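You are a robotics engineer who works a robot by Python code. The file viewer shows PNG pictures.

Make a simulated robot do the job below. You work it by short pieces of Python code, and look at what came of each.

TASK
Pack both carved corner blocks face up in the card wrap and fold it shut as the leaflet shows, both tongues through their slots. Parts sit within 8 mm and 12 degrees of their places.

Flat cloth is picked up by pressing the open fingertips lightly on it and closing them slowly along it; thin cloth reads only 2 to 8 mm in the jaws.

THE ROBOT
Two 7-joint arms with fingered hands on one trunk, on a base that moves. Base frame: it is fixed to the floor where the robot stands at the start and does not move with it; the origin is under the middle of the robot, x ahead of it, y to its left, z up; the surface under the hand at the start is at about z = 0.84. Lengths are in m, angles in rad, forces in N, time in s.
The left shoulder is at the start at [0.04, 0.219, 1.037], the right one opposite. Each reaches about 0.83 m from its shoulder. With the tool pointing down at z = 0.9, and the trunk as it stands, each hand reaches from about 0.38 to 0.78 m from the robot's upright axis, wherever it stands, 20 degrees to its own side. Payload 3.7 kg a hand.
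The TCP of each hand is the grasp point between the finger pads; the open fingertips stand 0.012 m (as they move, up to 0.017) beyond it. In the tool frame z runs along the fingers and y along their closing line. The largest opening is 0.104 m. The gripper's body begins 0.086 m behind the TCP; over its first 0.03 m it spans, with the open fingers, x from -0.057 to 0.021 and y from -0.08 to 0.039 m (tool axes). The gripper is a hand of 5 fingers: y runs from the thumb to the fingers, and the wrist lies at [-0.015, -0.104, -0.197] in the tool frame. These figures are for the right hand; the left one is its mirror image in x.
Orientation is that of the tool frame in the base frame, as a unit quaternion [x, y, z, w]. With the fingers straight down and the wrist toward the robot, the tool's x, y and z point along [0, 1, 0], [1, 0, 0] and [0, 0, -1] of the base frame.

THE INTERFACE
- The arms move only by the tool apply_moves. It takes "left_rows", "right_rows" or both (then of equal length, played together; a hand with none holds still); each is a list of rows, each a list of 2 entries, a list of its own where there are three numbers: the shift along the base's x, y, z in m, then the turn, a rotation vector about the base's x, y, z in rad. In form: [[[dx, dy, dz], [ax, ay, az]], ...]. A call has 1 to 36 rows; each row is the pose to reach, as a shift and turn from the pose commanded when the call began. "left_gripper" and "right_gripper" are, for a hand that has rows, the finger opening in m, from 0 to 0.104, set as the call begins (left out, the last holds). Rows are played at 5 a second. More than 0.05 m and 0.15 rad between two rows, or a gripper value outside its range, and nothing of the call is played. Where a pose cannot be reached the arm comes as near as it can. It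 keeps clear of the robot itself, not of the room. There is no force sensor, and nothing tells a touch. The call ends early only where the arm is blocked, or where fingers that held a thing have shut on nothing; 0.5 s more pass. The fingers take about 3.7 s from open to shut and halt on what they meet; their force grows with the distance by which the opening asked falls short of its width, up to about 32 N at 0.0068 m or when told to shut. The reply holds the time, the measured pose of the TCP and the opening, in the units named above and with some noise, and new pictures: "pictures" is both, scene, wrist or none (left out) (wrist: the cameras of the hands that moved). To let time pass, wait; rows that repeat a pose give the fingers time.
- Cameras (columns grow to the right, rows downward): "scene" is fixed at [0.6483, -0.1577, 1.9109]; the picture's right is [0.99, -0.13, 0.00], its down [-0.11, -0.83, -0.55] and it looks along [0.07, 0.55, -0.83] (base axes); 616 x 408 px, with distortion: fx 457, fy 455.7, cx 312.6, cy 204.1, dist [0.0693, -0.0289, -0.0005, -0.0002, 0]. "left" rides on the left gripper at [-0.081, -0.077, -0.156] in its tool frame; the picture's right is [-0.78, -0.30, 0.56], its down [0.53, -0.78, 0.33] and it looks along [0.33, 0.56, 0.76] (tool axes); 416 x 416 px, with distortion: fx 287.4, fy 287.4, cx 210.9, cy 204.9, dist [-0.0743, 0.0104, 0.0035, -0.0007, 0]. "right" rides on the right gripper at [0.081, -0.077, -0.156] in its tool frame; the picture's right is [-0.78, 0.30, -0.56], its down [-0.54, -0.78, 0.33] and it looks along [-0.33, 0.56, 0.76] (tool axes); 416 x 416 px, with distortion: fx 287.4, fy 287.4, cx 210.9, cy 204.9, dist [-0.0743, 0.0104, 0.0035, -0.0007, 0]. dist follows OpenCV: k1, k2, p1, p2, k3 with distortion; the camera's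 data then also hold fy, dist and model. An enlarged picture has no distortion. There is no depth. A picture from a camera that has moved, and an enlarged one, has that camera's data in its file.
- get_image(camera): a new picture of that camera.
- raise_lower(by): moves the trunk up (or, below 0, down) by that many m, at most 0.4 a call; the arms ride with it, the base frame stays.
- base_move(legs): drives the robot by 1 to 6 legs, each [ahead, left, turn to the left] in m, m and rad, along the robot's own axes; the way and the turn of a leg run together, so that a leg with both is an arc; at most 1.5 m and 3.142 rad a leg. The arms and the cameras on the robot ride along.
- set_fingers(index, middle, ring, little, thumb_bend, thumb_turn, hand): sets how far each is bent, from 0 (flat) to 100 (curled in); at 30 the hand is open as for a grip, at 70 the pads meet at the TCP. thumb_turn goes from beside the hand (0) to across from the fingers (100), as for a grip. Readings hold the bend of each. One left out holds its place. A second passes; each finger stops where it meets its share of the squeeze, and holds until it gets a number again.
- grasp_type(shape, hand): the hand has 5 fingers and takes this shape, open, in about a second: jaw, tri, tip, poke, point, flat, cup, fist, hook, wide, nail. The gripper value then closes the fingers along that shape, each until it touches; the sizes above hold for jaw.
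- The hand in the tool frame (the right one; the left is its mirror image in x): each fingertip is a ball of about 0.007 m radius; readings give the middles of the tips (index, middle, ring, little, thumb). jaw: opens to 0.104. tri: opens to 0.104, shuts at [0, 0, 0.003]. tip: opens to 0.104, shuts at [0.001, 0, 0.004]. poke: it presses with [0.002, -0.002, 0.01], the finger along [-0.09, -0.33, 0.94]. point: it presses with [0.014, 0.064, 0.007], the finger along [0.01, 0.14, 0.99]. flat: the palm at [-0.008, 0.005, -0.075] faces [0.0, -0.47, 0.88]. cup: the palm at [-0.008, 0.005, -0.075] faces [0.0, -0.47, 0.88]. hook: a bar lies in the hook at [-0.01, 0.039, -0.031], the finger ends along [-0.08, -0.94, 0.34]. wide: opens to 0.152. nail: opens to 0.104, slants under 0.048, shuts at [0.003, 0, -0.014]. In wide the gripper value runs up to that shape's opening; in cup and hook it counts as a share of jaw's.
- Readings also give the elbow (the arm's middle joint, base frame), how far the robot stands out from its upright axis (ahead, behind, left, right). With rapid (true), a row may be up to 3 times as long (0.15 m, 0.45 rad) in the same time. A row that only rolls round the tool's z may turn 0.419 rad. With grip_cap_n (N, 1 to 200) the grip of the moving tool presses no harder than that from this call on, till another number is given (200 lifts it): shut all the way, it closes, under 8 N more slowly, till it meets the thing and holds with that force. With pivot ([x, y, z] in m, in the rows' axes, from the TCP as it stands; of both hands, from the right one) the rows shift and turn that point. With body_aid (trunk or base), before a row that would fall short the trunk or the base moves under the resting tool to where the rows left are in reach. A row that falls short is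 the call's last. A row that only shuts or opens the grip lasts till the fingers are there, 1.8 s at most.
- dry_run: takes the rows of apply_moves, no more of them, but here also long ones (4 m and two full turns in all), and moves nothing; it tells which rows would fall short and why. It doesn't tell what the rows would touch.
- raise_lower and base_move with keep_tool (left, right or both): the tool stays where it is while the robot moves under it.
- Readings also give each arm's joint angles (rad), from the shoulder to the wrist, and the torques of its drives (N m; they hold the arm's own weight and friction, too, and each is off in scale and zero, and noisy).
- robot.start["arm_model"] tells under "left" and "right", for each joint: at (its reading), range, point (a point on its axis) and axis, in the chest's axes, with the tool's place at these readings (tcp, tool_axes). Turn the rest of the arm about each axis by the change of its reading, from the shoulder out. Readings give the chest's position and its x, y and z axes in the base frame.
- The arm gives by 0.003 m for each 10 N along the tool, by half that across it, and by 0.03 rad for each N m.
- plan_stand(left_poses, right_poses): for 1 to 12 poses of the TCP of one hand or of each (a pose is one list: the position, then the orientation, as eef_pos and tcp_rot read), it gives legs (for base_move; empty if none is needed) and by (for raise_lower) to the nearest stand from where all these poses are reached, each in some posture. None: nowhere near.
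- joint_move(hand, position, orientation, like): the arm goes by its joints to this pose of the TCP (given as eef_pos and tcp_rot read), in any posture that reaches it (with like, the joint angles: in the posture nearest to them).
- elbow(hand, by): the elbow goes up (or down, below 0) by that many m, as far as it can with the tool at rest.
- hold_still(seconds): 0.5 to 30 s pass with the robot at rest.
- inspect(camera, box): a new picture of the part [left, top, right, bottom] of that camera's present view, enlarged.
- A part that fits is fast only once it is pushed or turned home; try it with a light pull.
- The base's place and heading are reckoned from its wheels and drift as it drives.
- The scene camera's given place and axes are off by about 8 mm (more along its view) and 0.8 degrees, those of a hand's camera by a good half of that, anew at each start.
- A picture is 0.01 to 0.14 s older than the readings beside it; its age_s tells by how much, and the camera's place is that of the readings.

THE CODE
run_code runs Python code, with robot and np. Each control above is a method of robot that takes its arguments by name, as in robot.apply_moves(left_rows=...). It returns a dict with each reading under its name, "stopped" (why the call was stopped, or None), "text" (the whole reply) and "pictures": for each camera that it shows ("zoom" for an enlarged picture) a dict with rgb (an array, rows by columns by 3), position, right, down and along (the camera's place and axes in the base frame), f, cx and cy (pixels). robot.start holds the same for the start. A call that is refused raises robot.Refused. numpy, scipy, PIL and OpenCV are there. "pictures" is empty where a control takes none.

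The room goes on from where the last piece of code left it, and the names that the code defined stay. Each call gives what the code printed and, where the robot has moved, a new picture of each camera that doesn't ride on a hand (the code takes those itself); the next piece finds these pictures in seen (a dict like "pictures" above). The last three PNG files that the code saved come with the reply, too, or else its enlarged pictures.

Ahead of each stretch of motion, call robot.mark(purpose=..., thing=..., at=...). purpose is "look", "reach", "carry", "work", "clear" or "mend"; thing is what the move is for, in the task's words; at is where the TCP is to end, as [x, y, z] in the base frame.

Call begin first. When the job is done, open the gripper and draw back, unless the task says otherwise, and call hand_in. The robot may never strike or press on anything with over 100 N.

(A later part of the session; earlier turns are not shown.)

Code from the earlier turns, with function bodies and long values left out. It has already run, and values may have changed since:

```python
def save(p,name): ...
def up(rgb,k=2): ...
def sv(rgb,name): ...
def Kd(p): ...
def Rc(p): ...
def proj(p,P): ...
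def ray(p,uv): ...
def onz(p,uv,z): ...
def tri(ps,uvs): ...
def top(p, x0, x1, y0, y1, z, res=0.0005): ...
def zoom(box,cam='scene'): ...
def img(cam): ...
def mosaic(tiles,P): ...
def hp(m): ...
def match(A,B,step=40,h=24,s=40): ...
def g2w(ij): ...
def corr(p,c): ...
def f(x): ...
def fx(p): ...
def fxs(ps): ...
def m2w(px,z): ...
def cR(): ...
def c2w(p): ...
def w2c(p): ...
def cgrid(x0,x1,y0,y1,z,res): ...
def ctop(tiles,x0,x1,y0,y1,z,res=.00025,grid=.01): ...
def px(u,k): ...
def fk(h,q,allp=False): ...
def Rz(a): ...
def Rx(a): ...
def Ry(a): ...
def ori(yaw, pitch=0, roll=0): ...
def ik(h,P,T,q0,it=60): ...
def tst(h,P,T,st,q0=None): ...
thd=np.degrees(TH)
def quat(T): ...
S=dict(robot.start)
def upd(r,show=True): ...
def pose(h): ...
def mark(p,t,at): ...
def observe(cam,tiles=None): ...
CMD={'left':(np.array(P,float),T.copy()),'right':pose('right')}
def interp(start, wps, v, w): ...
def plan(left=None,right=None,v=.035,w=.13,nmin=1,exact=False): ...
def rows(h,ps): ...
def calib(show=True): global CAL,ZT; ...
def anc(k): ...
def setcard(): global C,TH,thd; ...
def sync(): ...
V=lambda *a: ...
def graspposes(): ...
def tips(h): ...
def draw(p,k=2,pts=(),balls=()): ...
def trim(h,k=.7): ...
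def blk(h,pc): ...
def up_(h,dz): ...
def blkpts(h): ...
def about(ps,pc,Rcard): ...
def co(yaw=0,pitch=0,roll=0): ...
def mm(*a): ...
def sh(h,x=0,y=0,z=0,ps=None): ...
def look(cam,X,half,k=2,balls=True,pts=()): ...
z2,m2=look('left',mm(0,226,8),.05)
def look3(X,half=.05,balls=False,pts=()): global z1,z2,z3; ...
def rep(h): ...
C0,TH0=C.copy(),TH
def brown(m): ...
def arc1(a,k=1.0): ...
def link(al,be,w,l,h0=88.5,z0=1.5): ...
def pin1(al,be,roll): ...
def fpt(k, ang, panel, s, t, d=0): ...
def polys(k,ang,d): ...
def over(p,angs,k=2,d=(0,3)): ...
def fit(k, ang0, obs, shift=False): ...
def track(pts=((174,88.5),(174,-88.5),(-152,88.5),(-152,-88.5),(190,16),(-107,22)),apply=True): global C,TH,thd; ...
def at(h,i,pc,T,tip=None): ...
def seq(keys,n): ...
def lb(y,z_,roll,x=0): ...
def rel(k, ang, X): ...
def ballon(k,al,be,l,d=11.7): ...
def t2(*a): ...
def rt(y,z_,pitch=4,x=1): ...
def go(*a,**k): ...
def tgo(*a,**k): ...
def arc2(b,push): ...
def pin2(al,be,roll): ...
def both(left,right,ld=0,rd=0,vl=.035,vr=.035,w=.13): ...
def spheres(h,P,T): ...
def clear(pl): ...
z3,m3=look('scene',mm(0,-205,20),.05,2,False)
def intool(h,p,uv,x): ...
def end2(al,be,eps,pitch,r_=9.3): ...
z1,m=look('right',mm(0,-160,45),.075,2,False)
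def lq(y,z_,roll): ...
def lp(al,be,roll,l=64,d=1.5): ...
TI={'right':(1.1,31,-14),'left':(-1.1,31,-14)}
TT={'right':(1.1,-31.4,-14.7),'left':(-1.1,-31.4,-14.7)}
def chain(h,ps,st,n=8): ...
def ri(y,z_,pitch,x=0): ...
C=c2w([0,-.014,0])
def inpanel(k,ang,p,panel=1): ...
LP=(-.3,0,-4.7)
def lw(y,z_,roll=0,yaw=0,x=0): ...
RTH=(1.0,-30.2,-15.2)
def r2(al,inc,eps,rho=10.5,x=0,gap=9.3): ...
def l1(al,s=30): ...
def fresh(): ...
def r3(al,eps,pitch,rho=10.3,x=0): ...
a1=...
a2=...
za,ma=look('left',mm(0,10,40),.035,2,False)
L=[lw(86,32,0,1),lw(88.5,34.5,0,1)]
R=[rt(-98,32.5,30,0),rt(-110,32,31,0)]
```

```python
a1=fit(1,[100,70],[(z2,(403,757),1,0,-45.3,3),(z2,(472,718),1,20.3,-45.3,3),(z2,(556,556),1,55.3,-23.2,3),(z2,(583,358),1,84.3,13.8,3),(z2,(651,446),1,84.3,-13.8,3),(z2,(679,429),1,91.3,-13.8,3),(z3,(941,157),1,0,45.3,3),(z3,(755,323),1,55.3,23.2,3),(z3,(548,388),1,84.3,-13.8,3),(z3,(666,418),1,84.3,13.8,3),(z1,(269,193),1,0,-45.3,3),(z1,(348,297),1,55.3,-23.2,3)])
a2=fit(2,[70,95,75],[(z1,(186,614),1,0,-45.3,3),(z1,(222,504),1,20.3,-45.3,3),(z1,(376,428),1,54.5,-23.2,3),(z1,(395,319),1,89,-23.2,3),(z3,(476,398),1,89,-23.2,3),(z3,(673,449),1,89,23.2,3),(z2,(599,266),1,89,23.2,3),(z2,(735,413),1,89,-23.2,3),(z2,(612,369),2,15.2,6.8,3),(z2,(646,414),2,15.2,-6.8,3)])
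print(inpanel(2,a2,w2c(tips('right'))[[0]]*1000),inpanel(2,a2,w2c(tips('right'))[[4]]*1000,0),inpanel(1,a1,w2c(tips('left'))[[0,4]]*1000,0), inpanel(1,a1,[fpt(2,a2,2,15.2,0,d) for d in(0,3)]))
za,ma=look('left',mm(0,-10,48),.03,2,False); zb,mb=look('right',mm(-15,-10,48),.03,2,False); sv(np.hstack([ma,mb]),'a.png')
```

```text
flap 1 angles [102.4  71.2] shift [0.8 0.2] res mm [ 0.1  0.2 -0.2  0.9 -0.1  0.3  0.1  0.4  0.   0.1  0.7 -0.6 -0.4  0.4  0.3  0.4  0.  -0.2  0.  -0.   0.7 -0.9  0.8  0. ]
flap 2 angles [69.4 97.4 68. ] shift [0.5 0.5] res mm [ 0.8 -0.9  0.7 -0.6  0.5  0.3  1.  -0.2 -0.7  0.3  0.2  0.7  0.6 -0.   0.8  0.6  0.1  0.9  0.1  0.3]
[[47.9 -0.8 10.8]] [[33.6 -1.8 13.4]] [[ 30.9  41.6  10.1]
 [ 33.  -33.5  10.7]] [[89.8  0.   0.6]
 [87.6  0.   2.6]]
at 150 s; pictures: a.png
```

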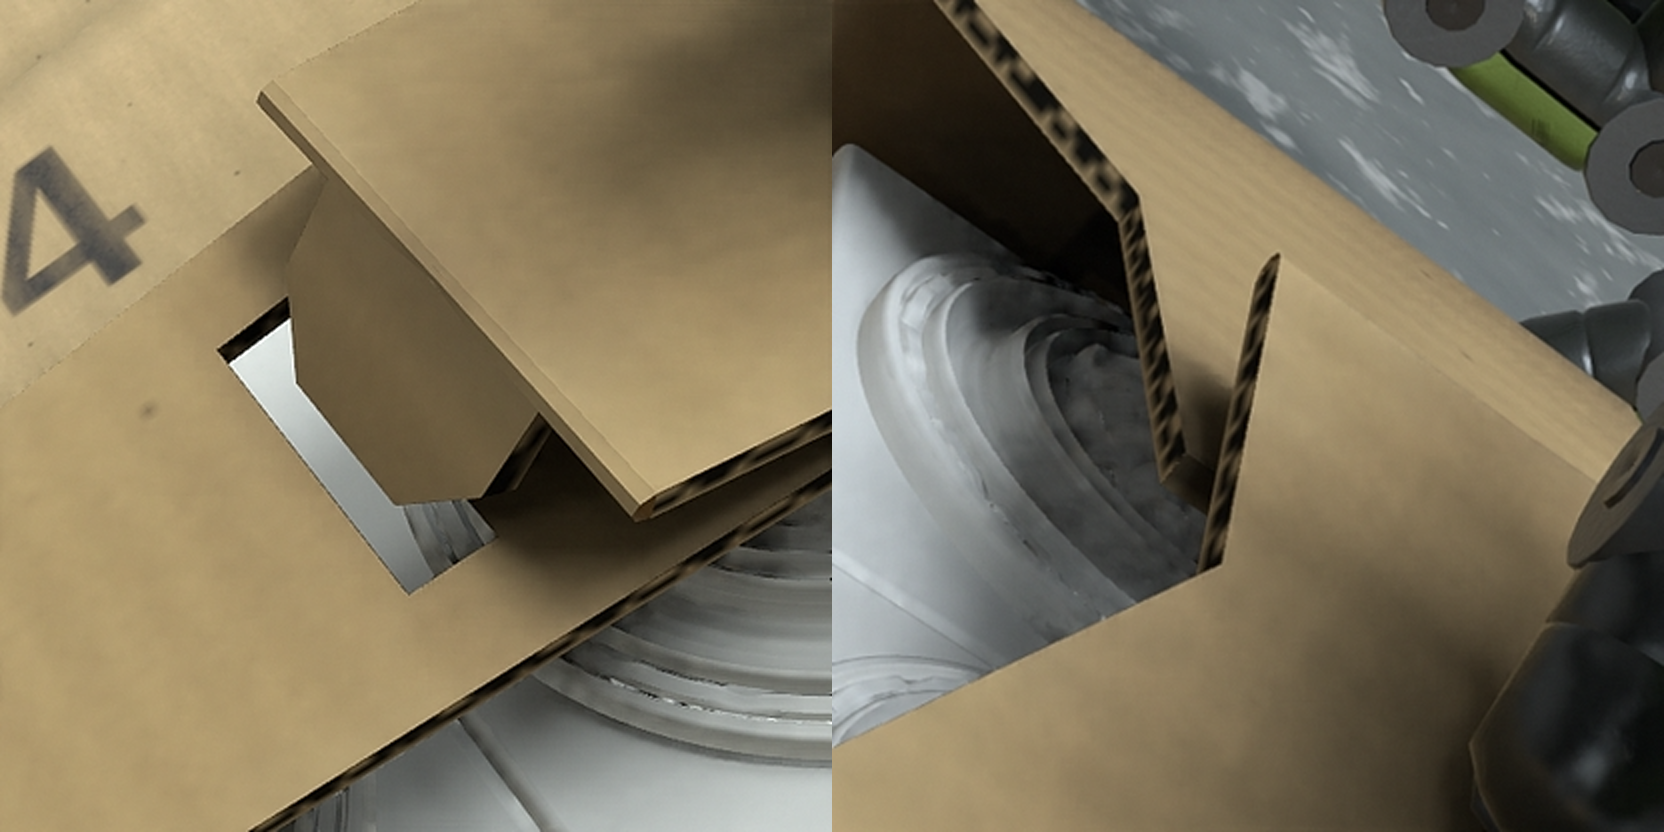

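```python
R=[rt(-108,32.3,27.5,0),rt(-106.3,32.7,24,0),rt(-104.6,33.1,21,0),rt(-103.2,33.5,18.5,0)]
tgo(right=R,exact=True)
track(); fresh(); look3(mm(0,-10,40),0.06)
```

```text
moves [[0.0, 0.0], [0.0, -0.4], [0.0, 0.4], [0.0, 0.0], [0.0, 0.0], [0.0, 0.0]]
card moved [-0.  0.] mm -0.04 deg; n 6
left off cmd [ 2.3  1.6 -0.4] [ 2.8  0.5 -0.9] tips [[41.1, 90.3, 33.0], [-34.9, 90.5, 33.9]] w 0.0611 [10.1  4.9  6.   2.7  0.1  0.6  0.2]
right off cmd [ 1.9  0.5 -0.1] [ 0.2  0.9 -2. ] tips [[1.1, -45.3, 50.7], [1.1, -103.7, 31.1]] w 0.0461 [14.  -0.2  6.4  1.1 -0.4 -1.   0.2]
at 151 s; pictures: scene, a.png, b.png
```

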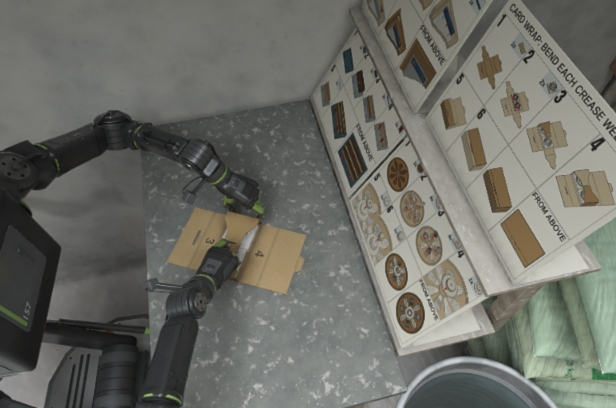

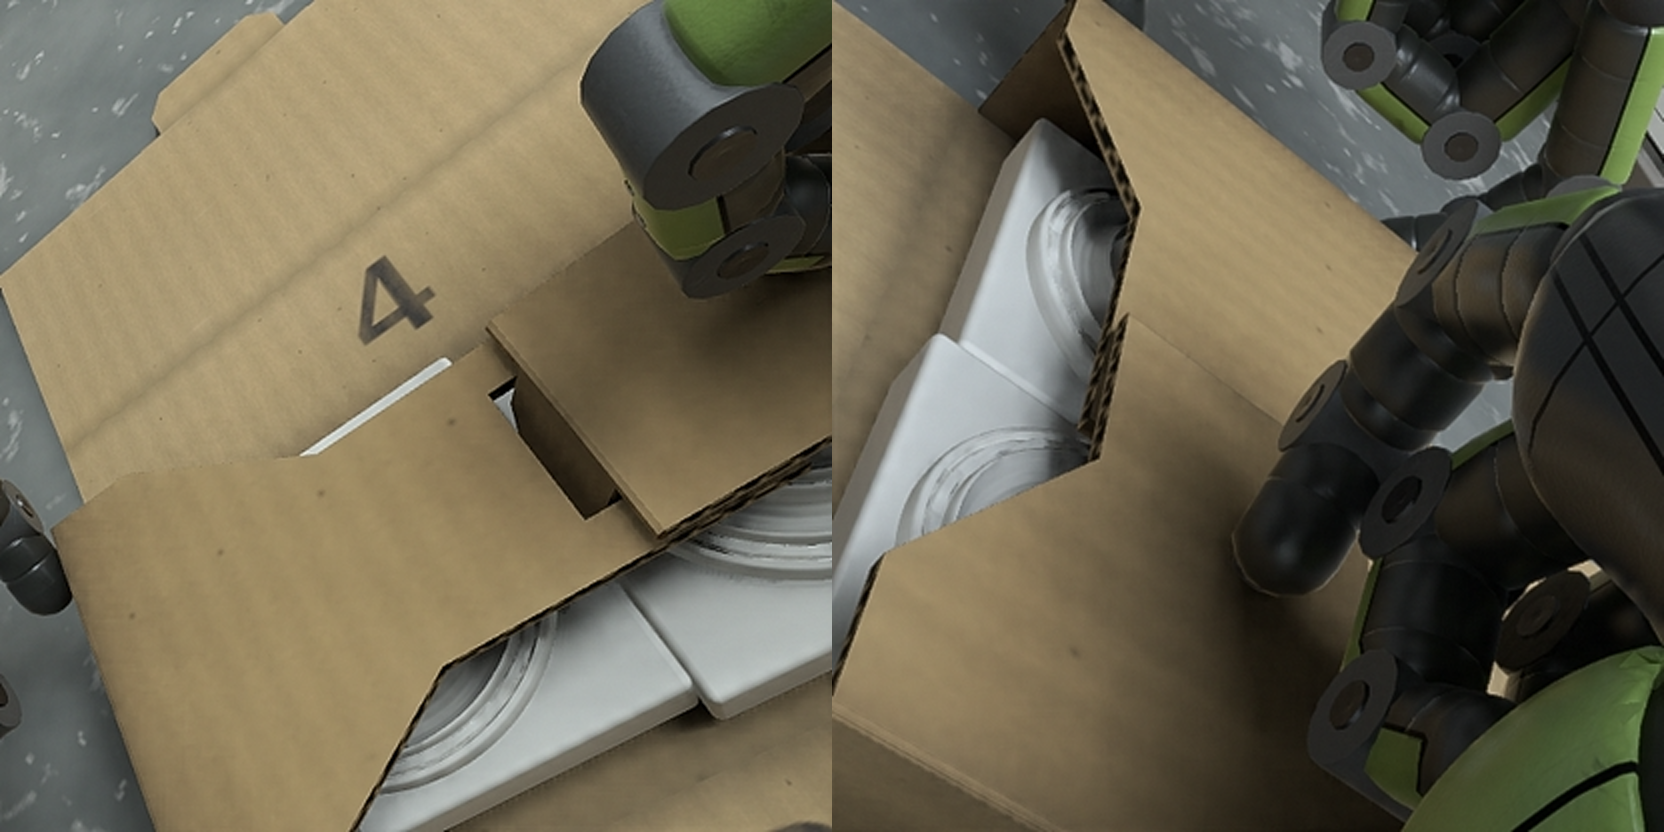

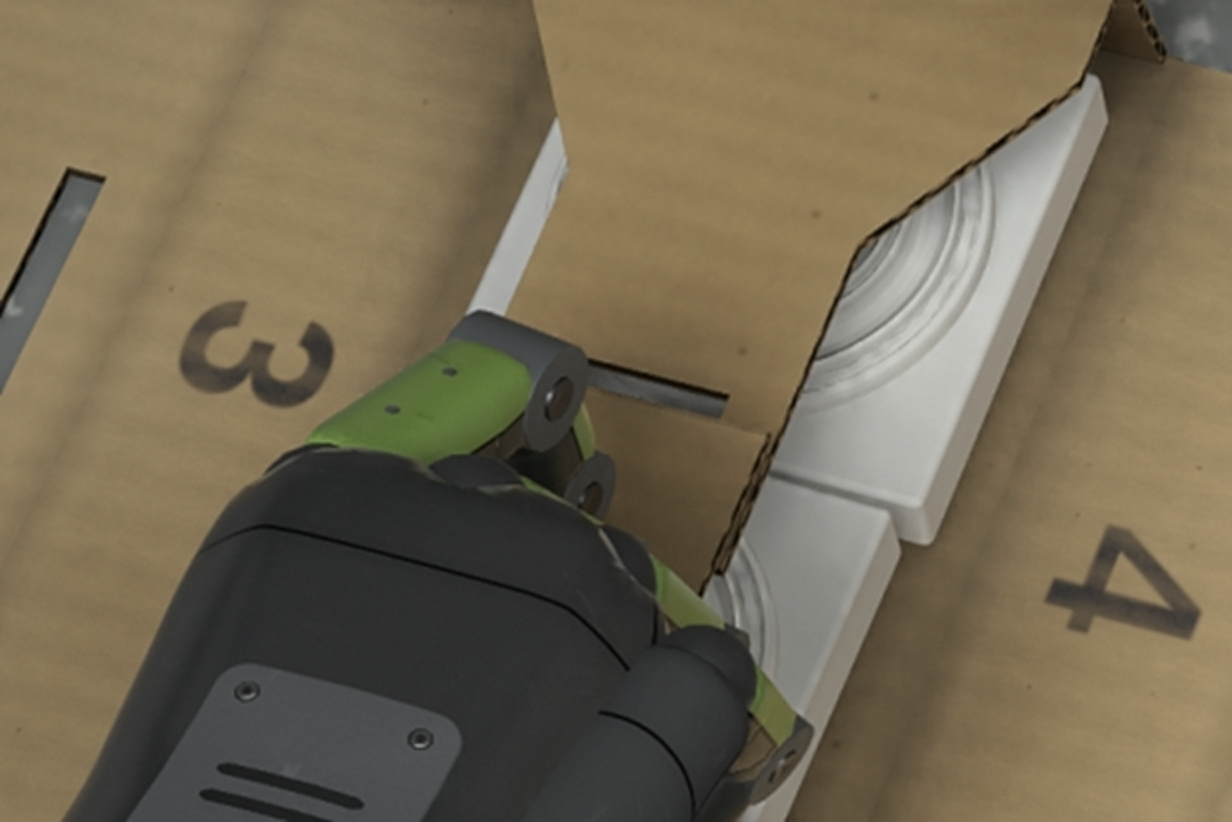

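```python
L=[sh('left',0,4,0),sh('left',0,8,0),sh('left',0,13,0),sh('left',0,16,0),sh('left',0,17,0),sh('left',0,18,0)]
R=[sh('right',0,3,0),sh('right',0,5,0),sh('right',0,4,.5),sh('right',0,2,2),sh('right',0,0,5),sh('right',0,-2,9)]
mark('clear','flaps 1 and 2',R[-1][0])
tgo(left=L,right=R,exact=True)
track(); fresh(); look3(mm(0,0,40),0.11)
```

```text
moves [[0.0, 4.4], [0.4, 4.0], [0.0, 4.0], [0.4, 3.6], [0.0, 4.4], [0.0, 3.6]]
card moved [0.1 4. ] mm 0.1 deg; n 6
left off cmd [ 1.6  1.1 -0.3] [ 3.4  0.3 -1.1] tips [[41.1, 103.8, 32.9], [-34.2, 103.1, 35.2]] w 0.0607 [10.1  5.3  6.1  2.3  0.   0.7  0.1]
right off cmd [ 1.4  0.2 -1. ] [ 0.7  0.2 -0.3] tips [[0.9, -51.7, 60.1], [1.2, -108.8, 41.6]] w 0.0447 [13.4  0.   7.   1.4 -0.3 -0.9  0.2]
at 153 s; pictures: scene, a.png, b.png
```

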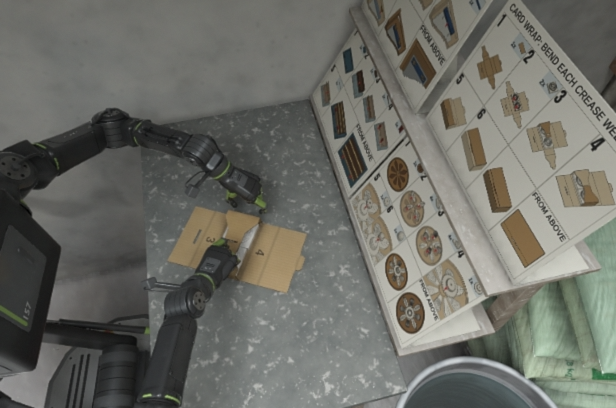

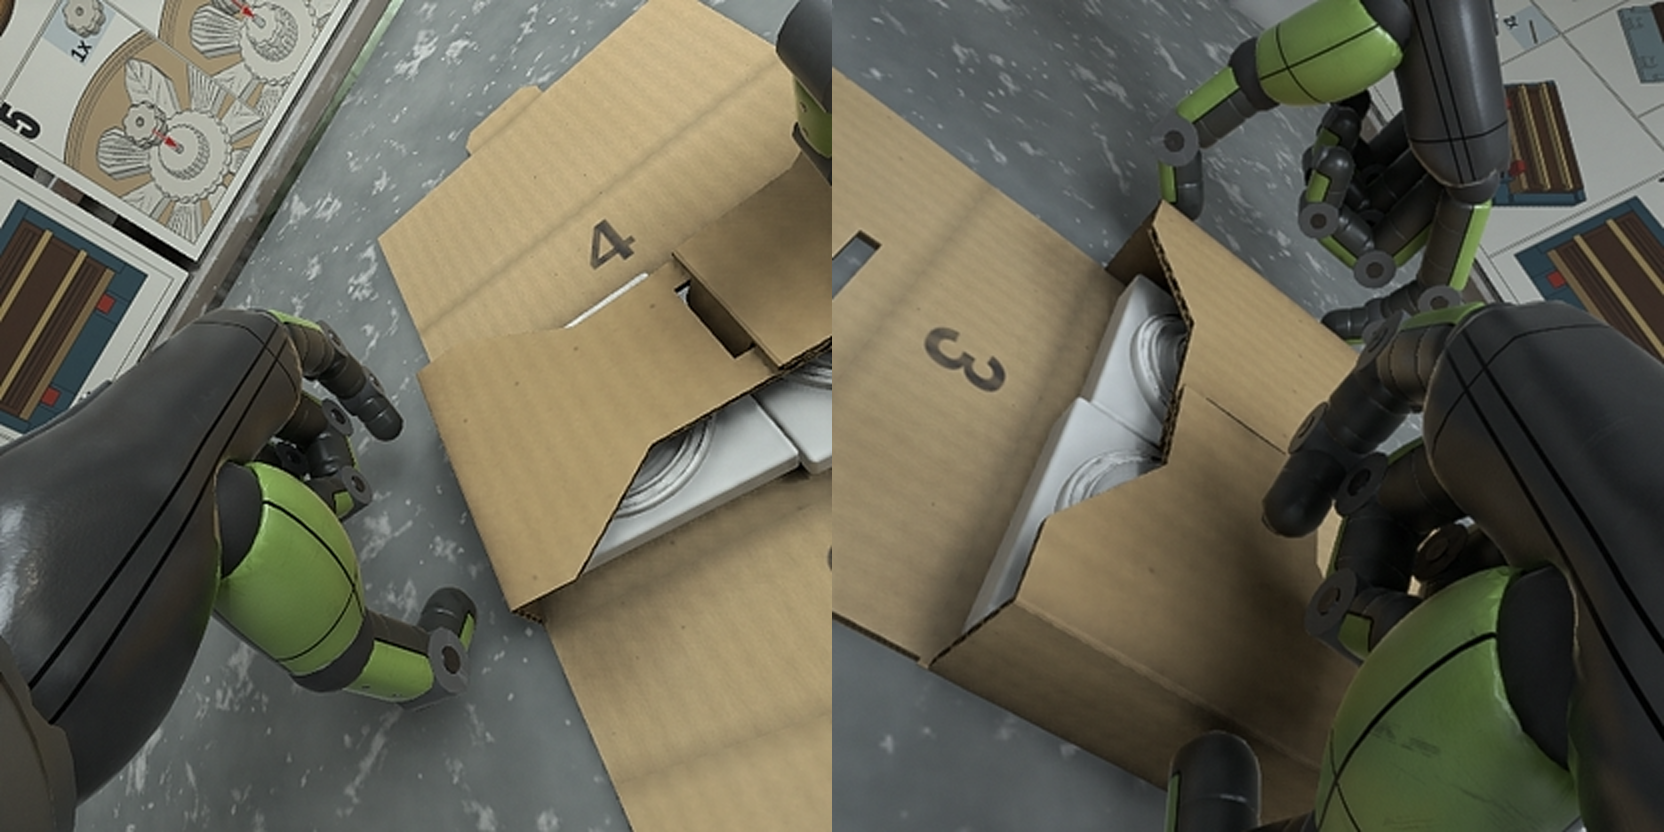

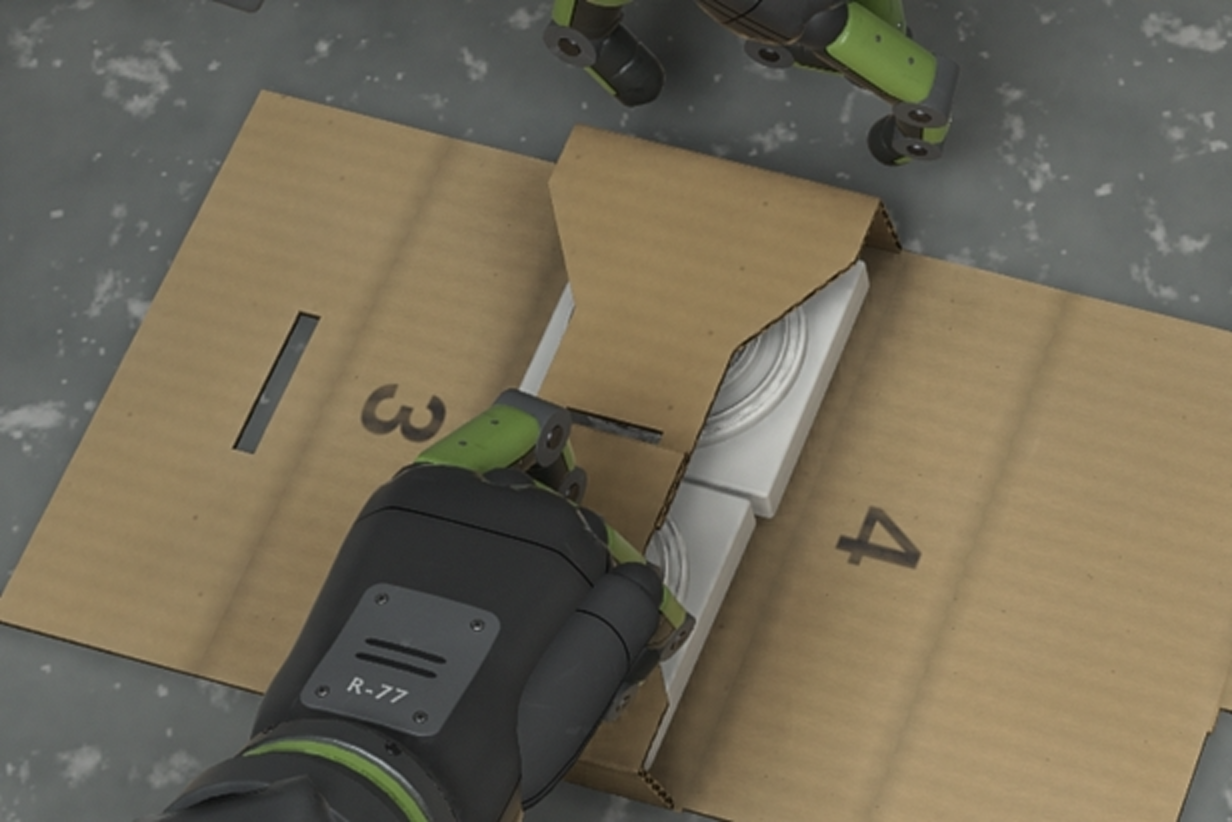

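```python
a1=fit(1,[100,70],[(z2,(512,612),1,0,-45.3,3),(z2,(577,578),1,20.3,-45.3,3),(z2,(652,445),1,55.3,-23.2,3),(z2,(674,289),1,84.3,13.8,3),(z2,(735,358),1,84.3,-13.8,3),(z3,(881,199),1,0,45.3,3),(z3,(731,347),1,55.3,23.2,3),(z3,(663,432),1,84.3,13.8,3),(z1,(330,198),1,0,-45.3,3),(z1,(362,322),1,55.3,-23.2,3)])
a2=fit(2,[70,95],[(z1,(185,599),1,0,-45.3,3),(z1,(215,520),1,20.3,-45.3,3),(z1,(335,463),1,54.5,-23.2,3),(z3,(686,453),1,89,23.2,3),(z3,(641,770),1,0,45.3,3),(z2,(672,252),1,89,23.2,3),(z2,(779,366),1,89,-23.2,3)])
print(inpanel(2,a2,w2c(tips('right'))[[0]]*1000),inpanel(2,a2,w2c(tips('right'))[[4]]*1000,0),inpanel(1,a1,w2c(tips('left'))[[0,4]]*1000,0), inpanel(1,a1,[fpt(2,a2,2,0,0,1.5)]))
print(np.round((C-C0)*1000,1),thd)
za,ma=look('left',mm(0,-10,40),.03,2,False); zb,mb=look('right',mm(-15,-10,40),.03,2,False); sv(np.hstack([ma,mb]),'a.png')
```

```text
flap 1 angles [99.5 80. ] shift [ 0.8 -0.2] res mm [ 0.   0.8 -0.4  1.4 -0.   0.5  0.4 -0.2  0.3 -0.   0.1  0.4  0.8  0.2 -0.3 -0.6 -0.2  1.2  0.3  0.6]
flap 2 angles [ 78.7 101.2] shift [0.8 0. ] res mm [ 0.  -0.1 -0.  -0.2 -0.   0.9  0.1 -0.8 -0.2 -0.3  0.1 -0.4  0.6  0.6]
[[44.9  0.9 19.3]] [[43.3  1.2 13.6]] [[ 28.5  41.1  21.8]
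 [ 30.8 -34.2  21.4]] [[89.9  0.   4.3]]
[11.4 23.5  0. ] -23.233243448582375
at 153 s; pictures: a.png
```

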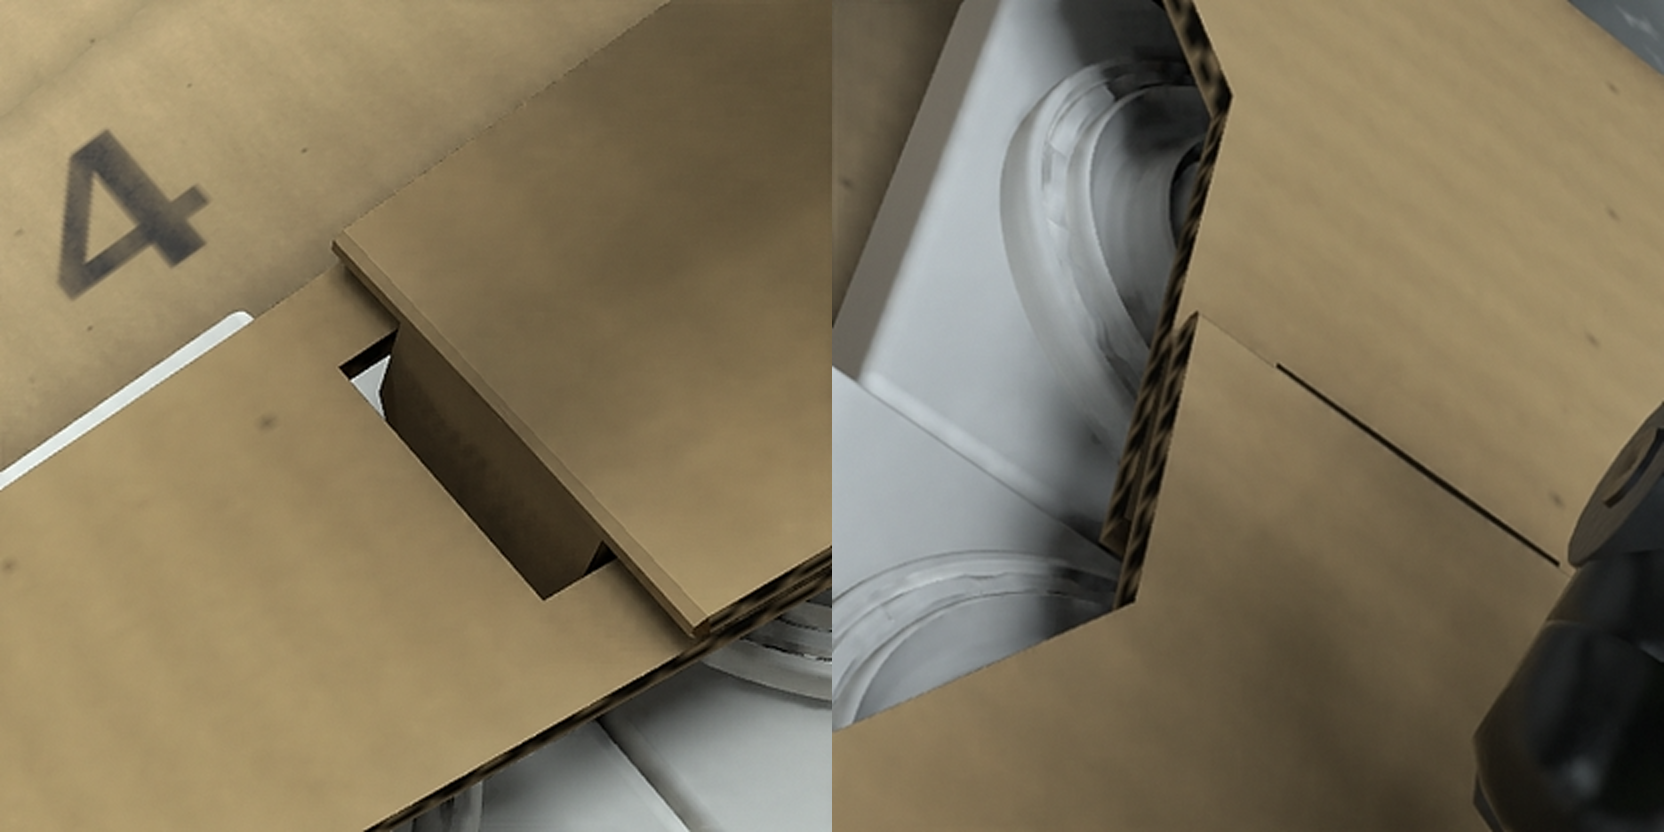

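```python
cz=S['chest position']
for dz in(-.06,0,.07):
  for dy in(-20,):
    st_=(cz[0],cz[1],0,cz[2]+dz); print('dz',dz)
    for yaw,roll in((90,0),(90,-12),(90,12),(80,0),(70,0)):
        print('  R',yaw,roll,chain('right',[(mm(182,dy,-8),co(yaw,0,roll)),(mm(110,dy,90),co(yaw,0,roll)),(mm(57,dy,30),co(yaw,0,roll))],st_))
    for yaw in(10,25): print('  R4',yaw,chain('right',[at('right',0,(200,dy,9),co(yaw,p),TI['right']) for p in(0,-13)],st_))
    for yaw in(0,15): print('  L3',yaw,chain('left',[at('left',4,(x,dy,z),co(yaw,p),TT['left']) for x,z,p in((-162,9,0),(-162,9,17),(-100,13,32))],st_))
go(right=[sh('right',0,-5,50),(mm(182,-20,40),co(90)),(mm(182,-20,-8),co(90))],dry=True);
```

```text
dz -0.06
  R 90 0 ['e85 q4=1.24 min(q7)0.03 el[0.39 0.03 1.12]', 'e55 q4=1.34 min(q7)0.03 el[0.39 0.02 1.14]', 'e18 q4=1.39 min(q7)0.03 el[0.39 0.04 1.11]']
  R 90 -12 ['e51 q4=1.20 min(q7)0.03 el[0.39 0.04 1.12]', 'e29 q4=1.37 min(q7)0.03 el[0.38 0.03 1.15]', 'e0 q4=1.44 min(q7)0.13 el[0.39 0.06 1.15]']
  R 90 12 ['e113 q4=1.21 min(q7)0.03 el[0.39 0.02 1.1 ]', 'e75 q4=1.28 min(q7)0.03 el[0.39 0.01 1.1 ]', 'e46 q4=1.36 min(q7)0.03 el[0.39 0.02 1.07]']
  R 80 0 ['e51 q4=1.11 min(q7)0.03 el[0.39 0.04 1.11]', 'e13 q4=1.23 min(q7)0.03 el[0.39 0.04 1.12]', 'e0 q4=1.37 min(q7)0.19 el[0.39 0.04 1.09]']
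  R 70 0 ['e15 q4=0.98 min(q7)0.03 el[0.39 0.06 1.08]', 'e0 q4=1.22 min(q7)0.22 el[0.39 0.05 1.13]', 'e0 q4=1.42 min(q2)0.50 el[0.39 0.05 1.12]']
  R4 10 ['e0 q4=0.93 min(q2)0.28 el[0.39 0.12 1.04]', 'e0 q4=0.62 min(q2)0.18 el[0.38 0.15 1.05]']
  R4 25 ['e0 q4=1.07 min(q2)0.40 el[0.39 0.08 1.05]', 'e0 q4=0.74 min(q2)0.27 el[0.39 0.12 1.06]']
  L3 0 ['e12 q4=2.48 min(q4)0.03 el[0.16 0.79 0.98]', 'e38 q4=2.48 min(q4)0.03 el[0.11 0.81 1.04]', 'e9 q4=2.48 min(q4)0.03 el[0.13 0.8  1.  ]']
  L3 15 ['e22 q4=2.48 min(q4)0.03 el[0.18 0.77 0.96]', 'e57 q4=2.48 min(q4)0.03 el[0.14 0.8  1.  ]', 'e27 q4=2.48 min(q4)0.03 el[0.16 0.78 0.95]']
dz 0
  R 90 0 ['e86 q4=1.16 min(q7)0.03 el[0.39 0.05 1.16]', 'e51 q4=1.33 min(q7)0.03 el[0.39 0.03 1.19]', 'e16 q4=1.36 min(q7)0.03 el[0.39 0.05 1.15]']
  R 90 -12 ['e47 q4=1.12 min(q7)0.03 el[0.39 0.06 1.15]', 'e16 q4=1.35 min(q7)0.03 el[0.39 0.05 1.21]', 'e0 q4=1.41 min(q7)0.24 el[0.39 0.07 1.19]']
  R 90 12 ['e115 q4=1.17 min(q7)0.03 el[0.39 0.03 1.14]', 'e77 q4=1.30 min(q7)0.03 el[0.39 0.01 1.14]', 'e49 q4=1.35 min(q7)0.03 el[0.39 0.03 1.12]']
  R 80 0 ['e51 q4=1.05 min(q7)0.03 el[0.39 0.06 1.14]', 'e10 q4=1.23 min(q7)0.03 el[0.39 0.04 1.16]', 'e0 q4=1.34 min(q7)0.23 el[0.39 0.05 1.14]']
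  R 70 0 ['e17 q4=0.93 min(q7)0.03 el[0.39 0.07 1.11]', 'e0 q4=1.23 min(q7)0.26 el[0.39 0.05 1.18]', 'e0 q4=1.39 min(q2)0.47 el[0.39 0.06 1.16]']
  R4 10 ['e0 q4=0.86 min(q2)0.25 el[0.38 0.13 1.05]', 'e0 q4=0.55 min(q2)0.14 el[0.37 0.16 1.07]']
  R4 25 ['e0 q4=1.01 min(q2)0.38 el[0.38 0.09 1.06]', 'e0 q4=0.68 min(q2)0.25 el[0.38 0.13 1.08]']
  L3 0 ['e0 q4=2.46 min(q4)0.05 el[0.14 0.78 1.02]', 'e11 q4=2.48 min(q4)0.03 el[0.1  0.8  1.06]', 'e0 q4=2.40 min(q4)0.12 el[0.1  0.78 1.  ]']
  L3 15 ['e4 q4=2.48 min(q4)0.03 el[0.15 0.77 1.  ]', 'e27 q4=2.48 min(q4)0.03 el[0.12 0.79 1.02]', 'e0 q4=2.45 min(q4)0.06 el[0.12 0.77 0.98]']
dz 0.07
  R 90 0 ['e87 q4=1.05 min(q7)0.03 el[0.39 0.07 1.2 ]', 'e48 q4=1.28 min(q7)0.03 el[0.39 0.05 1.24]', 'e16 q4=1.27 min(q7)0.03 el[0.39 0.07 1.2 ]']
  R 90 -12 ['e46 q4=0.99 min(q7)0.03 el[0.39 0.08 1.18]', 'e10 q4=1.27 min(q7)0.03 el[0.39 0.07 1.25]', 'e0 q4=1.33 min(q3)0.32 el[0.39 0.09 1.23]']
  R 90 12 ['e120 q4=1.09 min(q7)0.03 el[0.39 0.05 1.19]', 'e77 q4=1.27 min(q7)0.03 el[0.39 0.03 1.21]', 'e54 q4=1.29 min(q7)0.03 el[0.39 0.04 1.18]']
  R 80 0 ['e54 q4=0.95 min(q7)0.03 el[0.39 0.08 1.18]', 'e9 q4=1.18 min(q7)0.03 el[0.39 0.05 1.2 ]', 'e0 q4=1.26 min(q7)0.25 el[0.39 0.06 1.18]']
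  R 70 0 ['e23 q4=0.83 min(q7)0.03 el[0.39 0.08 1.15]', 'e0 q4=1.19 min(q7)0.31 el[0.39 0.06 1.22]', 'e0 q4=1.31 min(q2)0.42 el[0.39 0.07 1.19]']
  R4 10 ['e0 q4=0.69 min(q5)0.16 el[0.35 0.15 1.08]', 'e1 q4=0.27 min(q2)0.03 el[0.35 0.19 1.12]']
  R4 25 ['e0 q4=0.86 min(q5)0.30 el[0.37 0.1  1.08]', 'e0 q4=0.49 min(q2)0.16 el[0.36 0.15 1.11]']
  L3 0 ['e0 q4=2.32 min(q4)0.19 el[0.12 0.77 1.05]', 'e0 q4=2.35 min(q4)0.16 el[0.07 0.78 1.07]', 'e0 q4=2.21 min(q4)0.30 el[0.06 0.75 1.01]']
  L3 15 ['e0 q4=2.36 min(q4)0.16 el[0.12 0.76 1.04]', 'e0 q4=2.40 min(q4)0.12 el[0.07 0.77 1.04]', 'e0 q4=2.26 min(q4)0.26 el[0.07 0.73 1.  ]']
9 rows: right hand would fall short: row 6, 7, 8, 9 (row 6: joint 3, 5 at its end (1 is at the shoulder); short by 0.012 m and 0.035 rad; another posture of the arm reaches the last pose; with body_aid the robot looks for a place from which the rows are in reach)
right fingertips at the last pose, as now bent (base frame): [[0.678, 0.382, 0.845], [0.674, 0.347, 0.878], [0.687, 0.338, 0.887], [0.698, 0.332, 0.893], [0.654, 0.327, 0.846]]
at 153 s; pictures: scene
```

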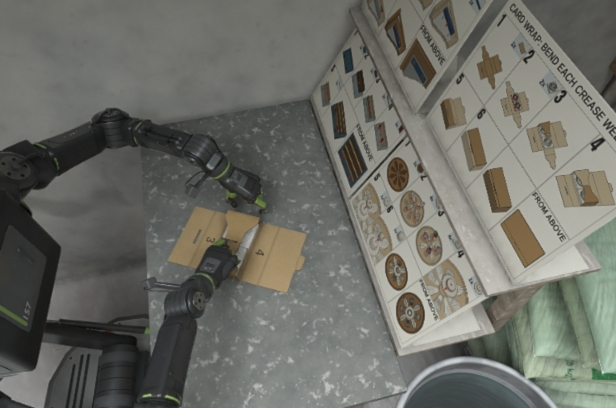

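```python
def la(x,y,z_,pitch=0,yaw=0): return at('left',0,(x,y,z_),co(yaw,pitch,0),LP)
L=[la(-15,104,60),la(-90,50,62),la(-100,40,30,-1),la(-100,40,11.3,-1)+(.008,)]
R=[rt(-109,33.5,27,0)]
pl=both(L,R,vl=.03,vr=.004,w=.06); clear(pl); go(**pl,dry=True)
mark('reach','card wrap',L[-1][0])
tgo(**pl)
fresh(); print(S['left_joint angles'],S['left_elbow']); look3(mm(-70,20,20),0.11)
```

```text
hand-hand gap mm [109, 98, 86, 74, 69, 72, 75, 76]
8 rows: every row is in reach
left fingertips at the last pose, as now bent (base frame): [[0.468, 0.507, 0.849], [0.434, 0.532, 0.893], [0.437, 0.547, 0.901], [0.441, 0.559, 0.908], [0.398, 0.536, 0.852]]
right fingertips at the last pose, as now bent (base frame): [[0.486, 0.394, 0.899], [0.477, 0.348, 0.913], [0.489, 0.336, 0.92], [0.499, 0.328, 0.925], [0.465, 0.344, 0.873]]
left off cmd [2.6 1.3 0.6] [ 3.6  0.8 -0.7] tips [[-59.7, 42.6, 11.1], [-134.1, 40.1, 13.0]] w 0.0604 [ 4.6  6.5  4.5  1.8 -0.1  0.5  0.2]
right off cmd [ 0.6  0.2 -0.4] [ 0.3 -0.5 -1.6] tips [[0.5, -55.1, 58.9], [0.8, -108.9, 32.4]] w 0.0447 [13.5 -0.4  6.4  1.6 -0.1 -1.1  0.1]
[0.483, 1.21, -0.709, 2.274, 0.874, -1.077, 0.565] [0.148, 0.7913, 1.0364]
at 155 s; pictures: scene, a.png, b.png
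```

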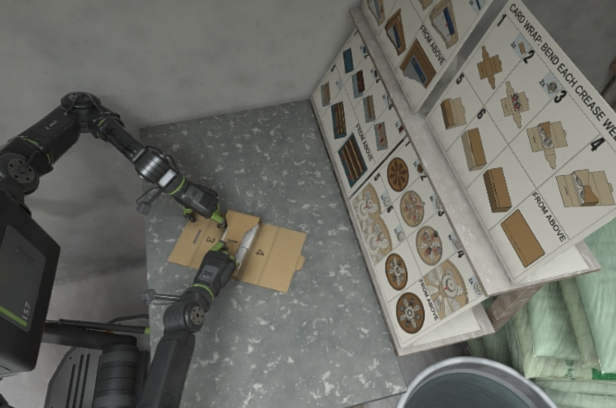

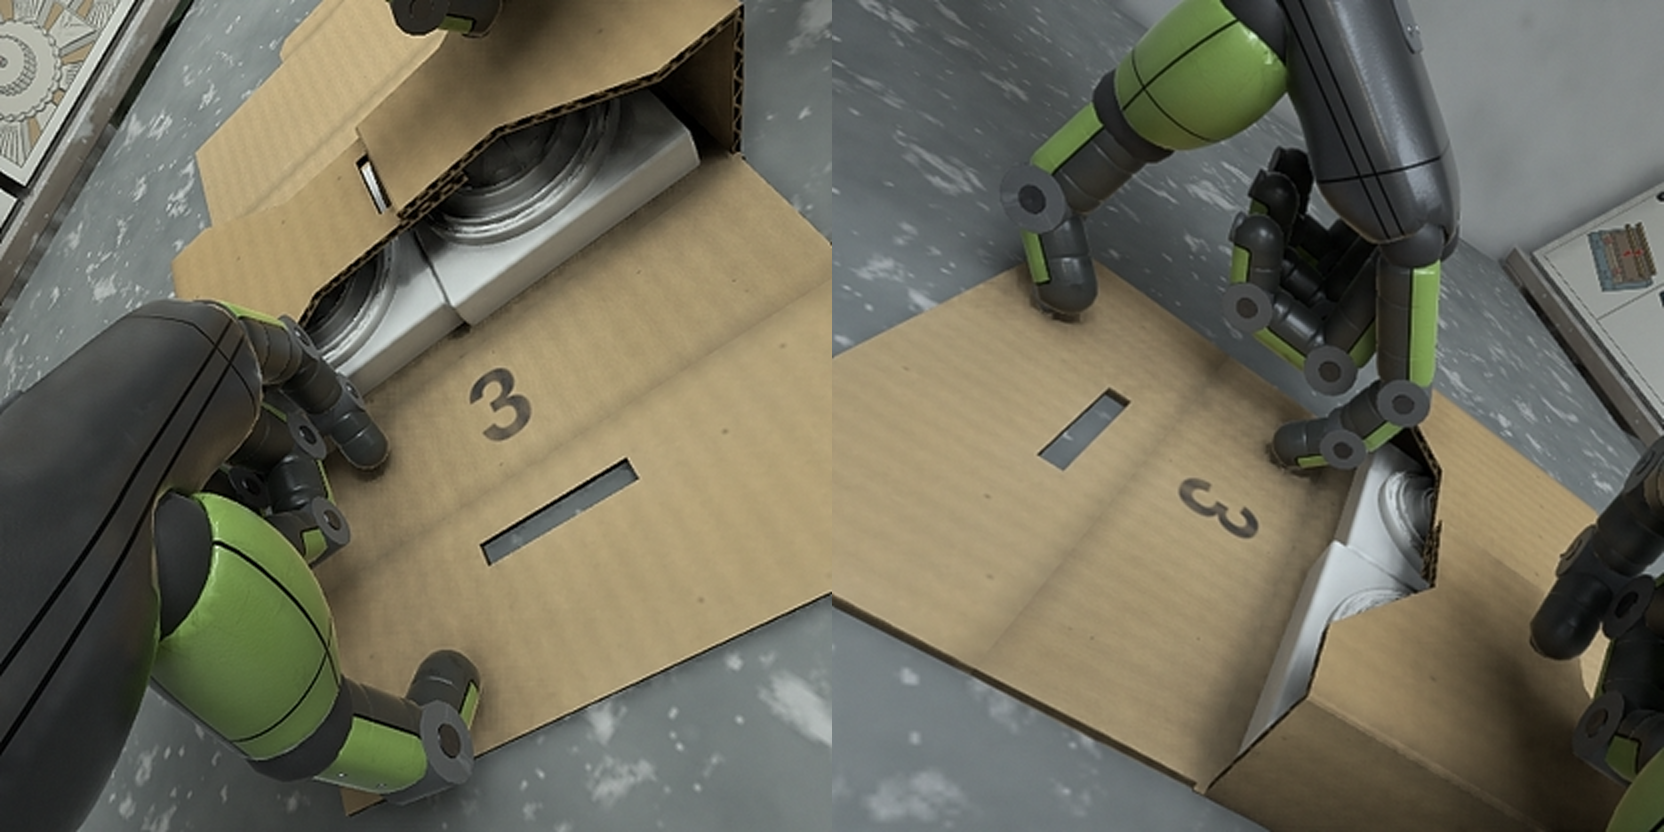

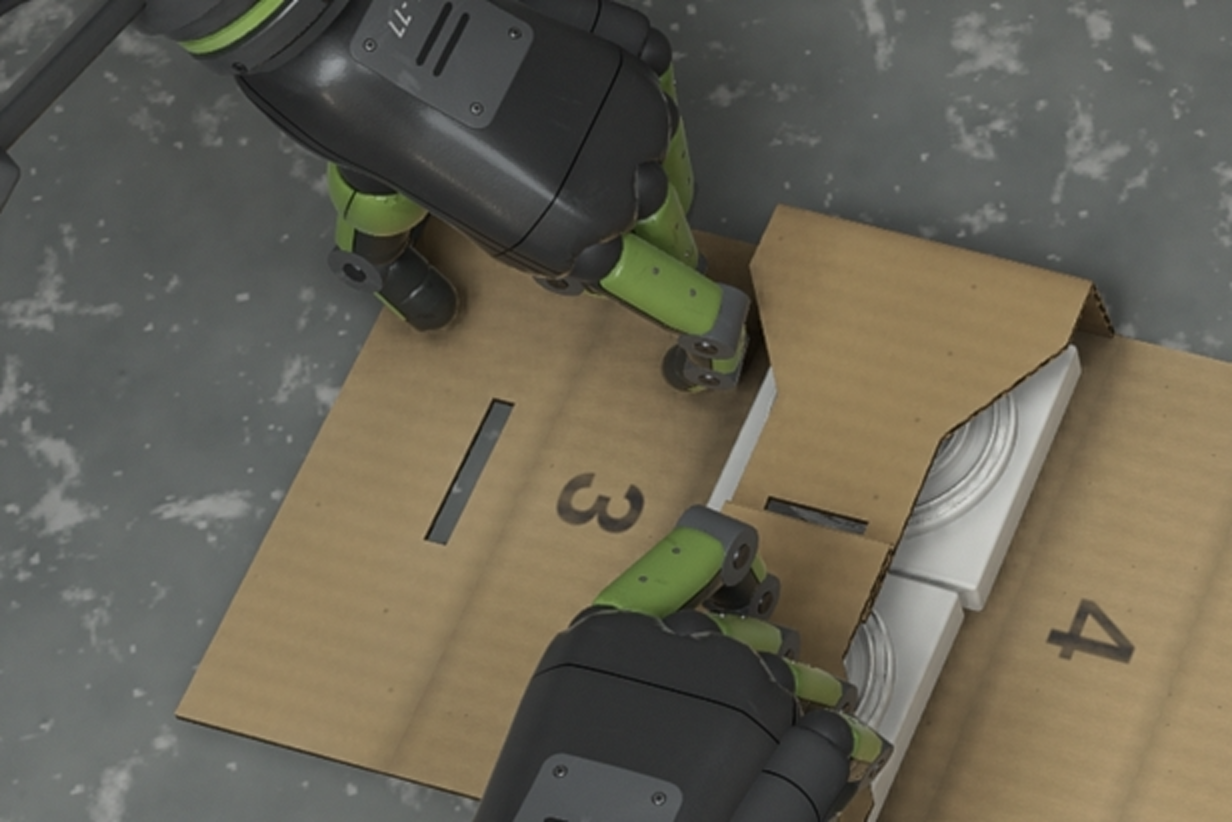

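```python
L=[sh('left',0,0,-1.8),sh('left',0,-4,-1.8),sh('left',0,-8,-1.8),sh('left',0,-12,-1.8)]
mark('work','flaps 1 and 2',L[-1][0])
tgo(left=L,exact=True)
PT=((174,88.5),(174,-88.5),(-152,-88.5),(190,16),(-107,22),(-107,-22))
track(PT); fresh(); look3(mm(0,0,30),0.13)
```

```text
err left [2.6 2.1 4.2] 0.015
  moves [[0.0, 0.0], [0.0, -0.4], [0.0, -0.4], [0.0, 0.0], [0.0, -0.4], [0.0, 0.0]]
card moved [-0.  -0.2] mm 0.02 deg; n 6
left off cmd [1.6 2.9 4.2] [3.  1.9 3.2] tips [[-59.3, 31.7, 12.5], [-136.1, 32.5, 13.5]] w 0.0612 [3.9 5.4 2.7 2.8 0.5 0.4 0.2]
right off cmd [ 0.2  0.3 -0.4] [-0.  -0.4 -1.7] tips [[0.1, -54.8, 58.9], [0.4, -108.6, 32.4]] w 0.0447 [13.   0.4  6.7  2.1 -0.3 -0.9  0.2]
at 156 s; pictures: scene, a.png, b.png
```

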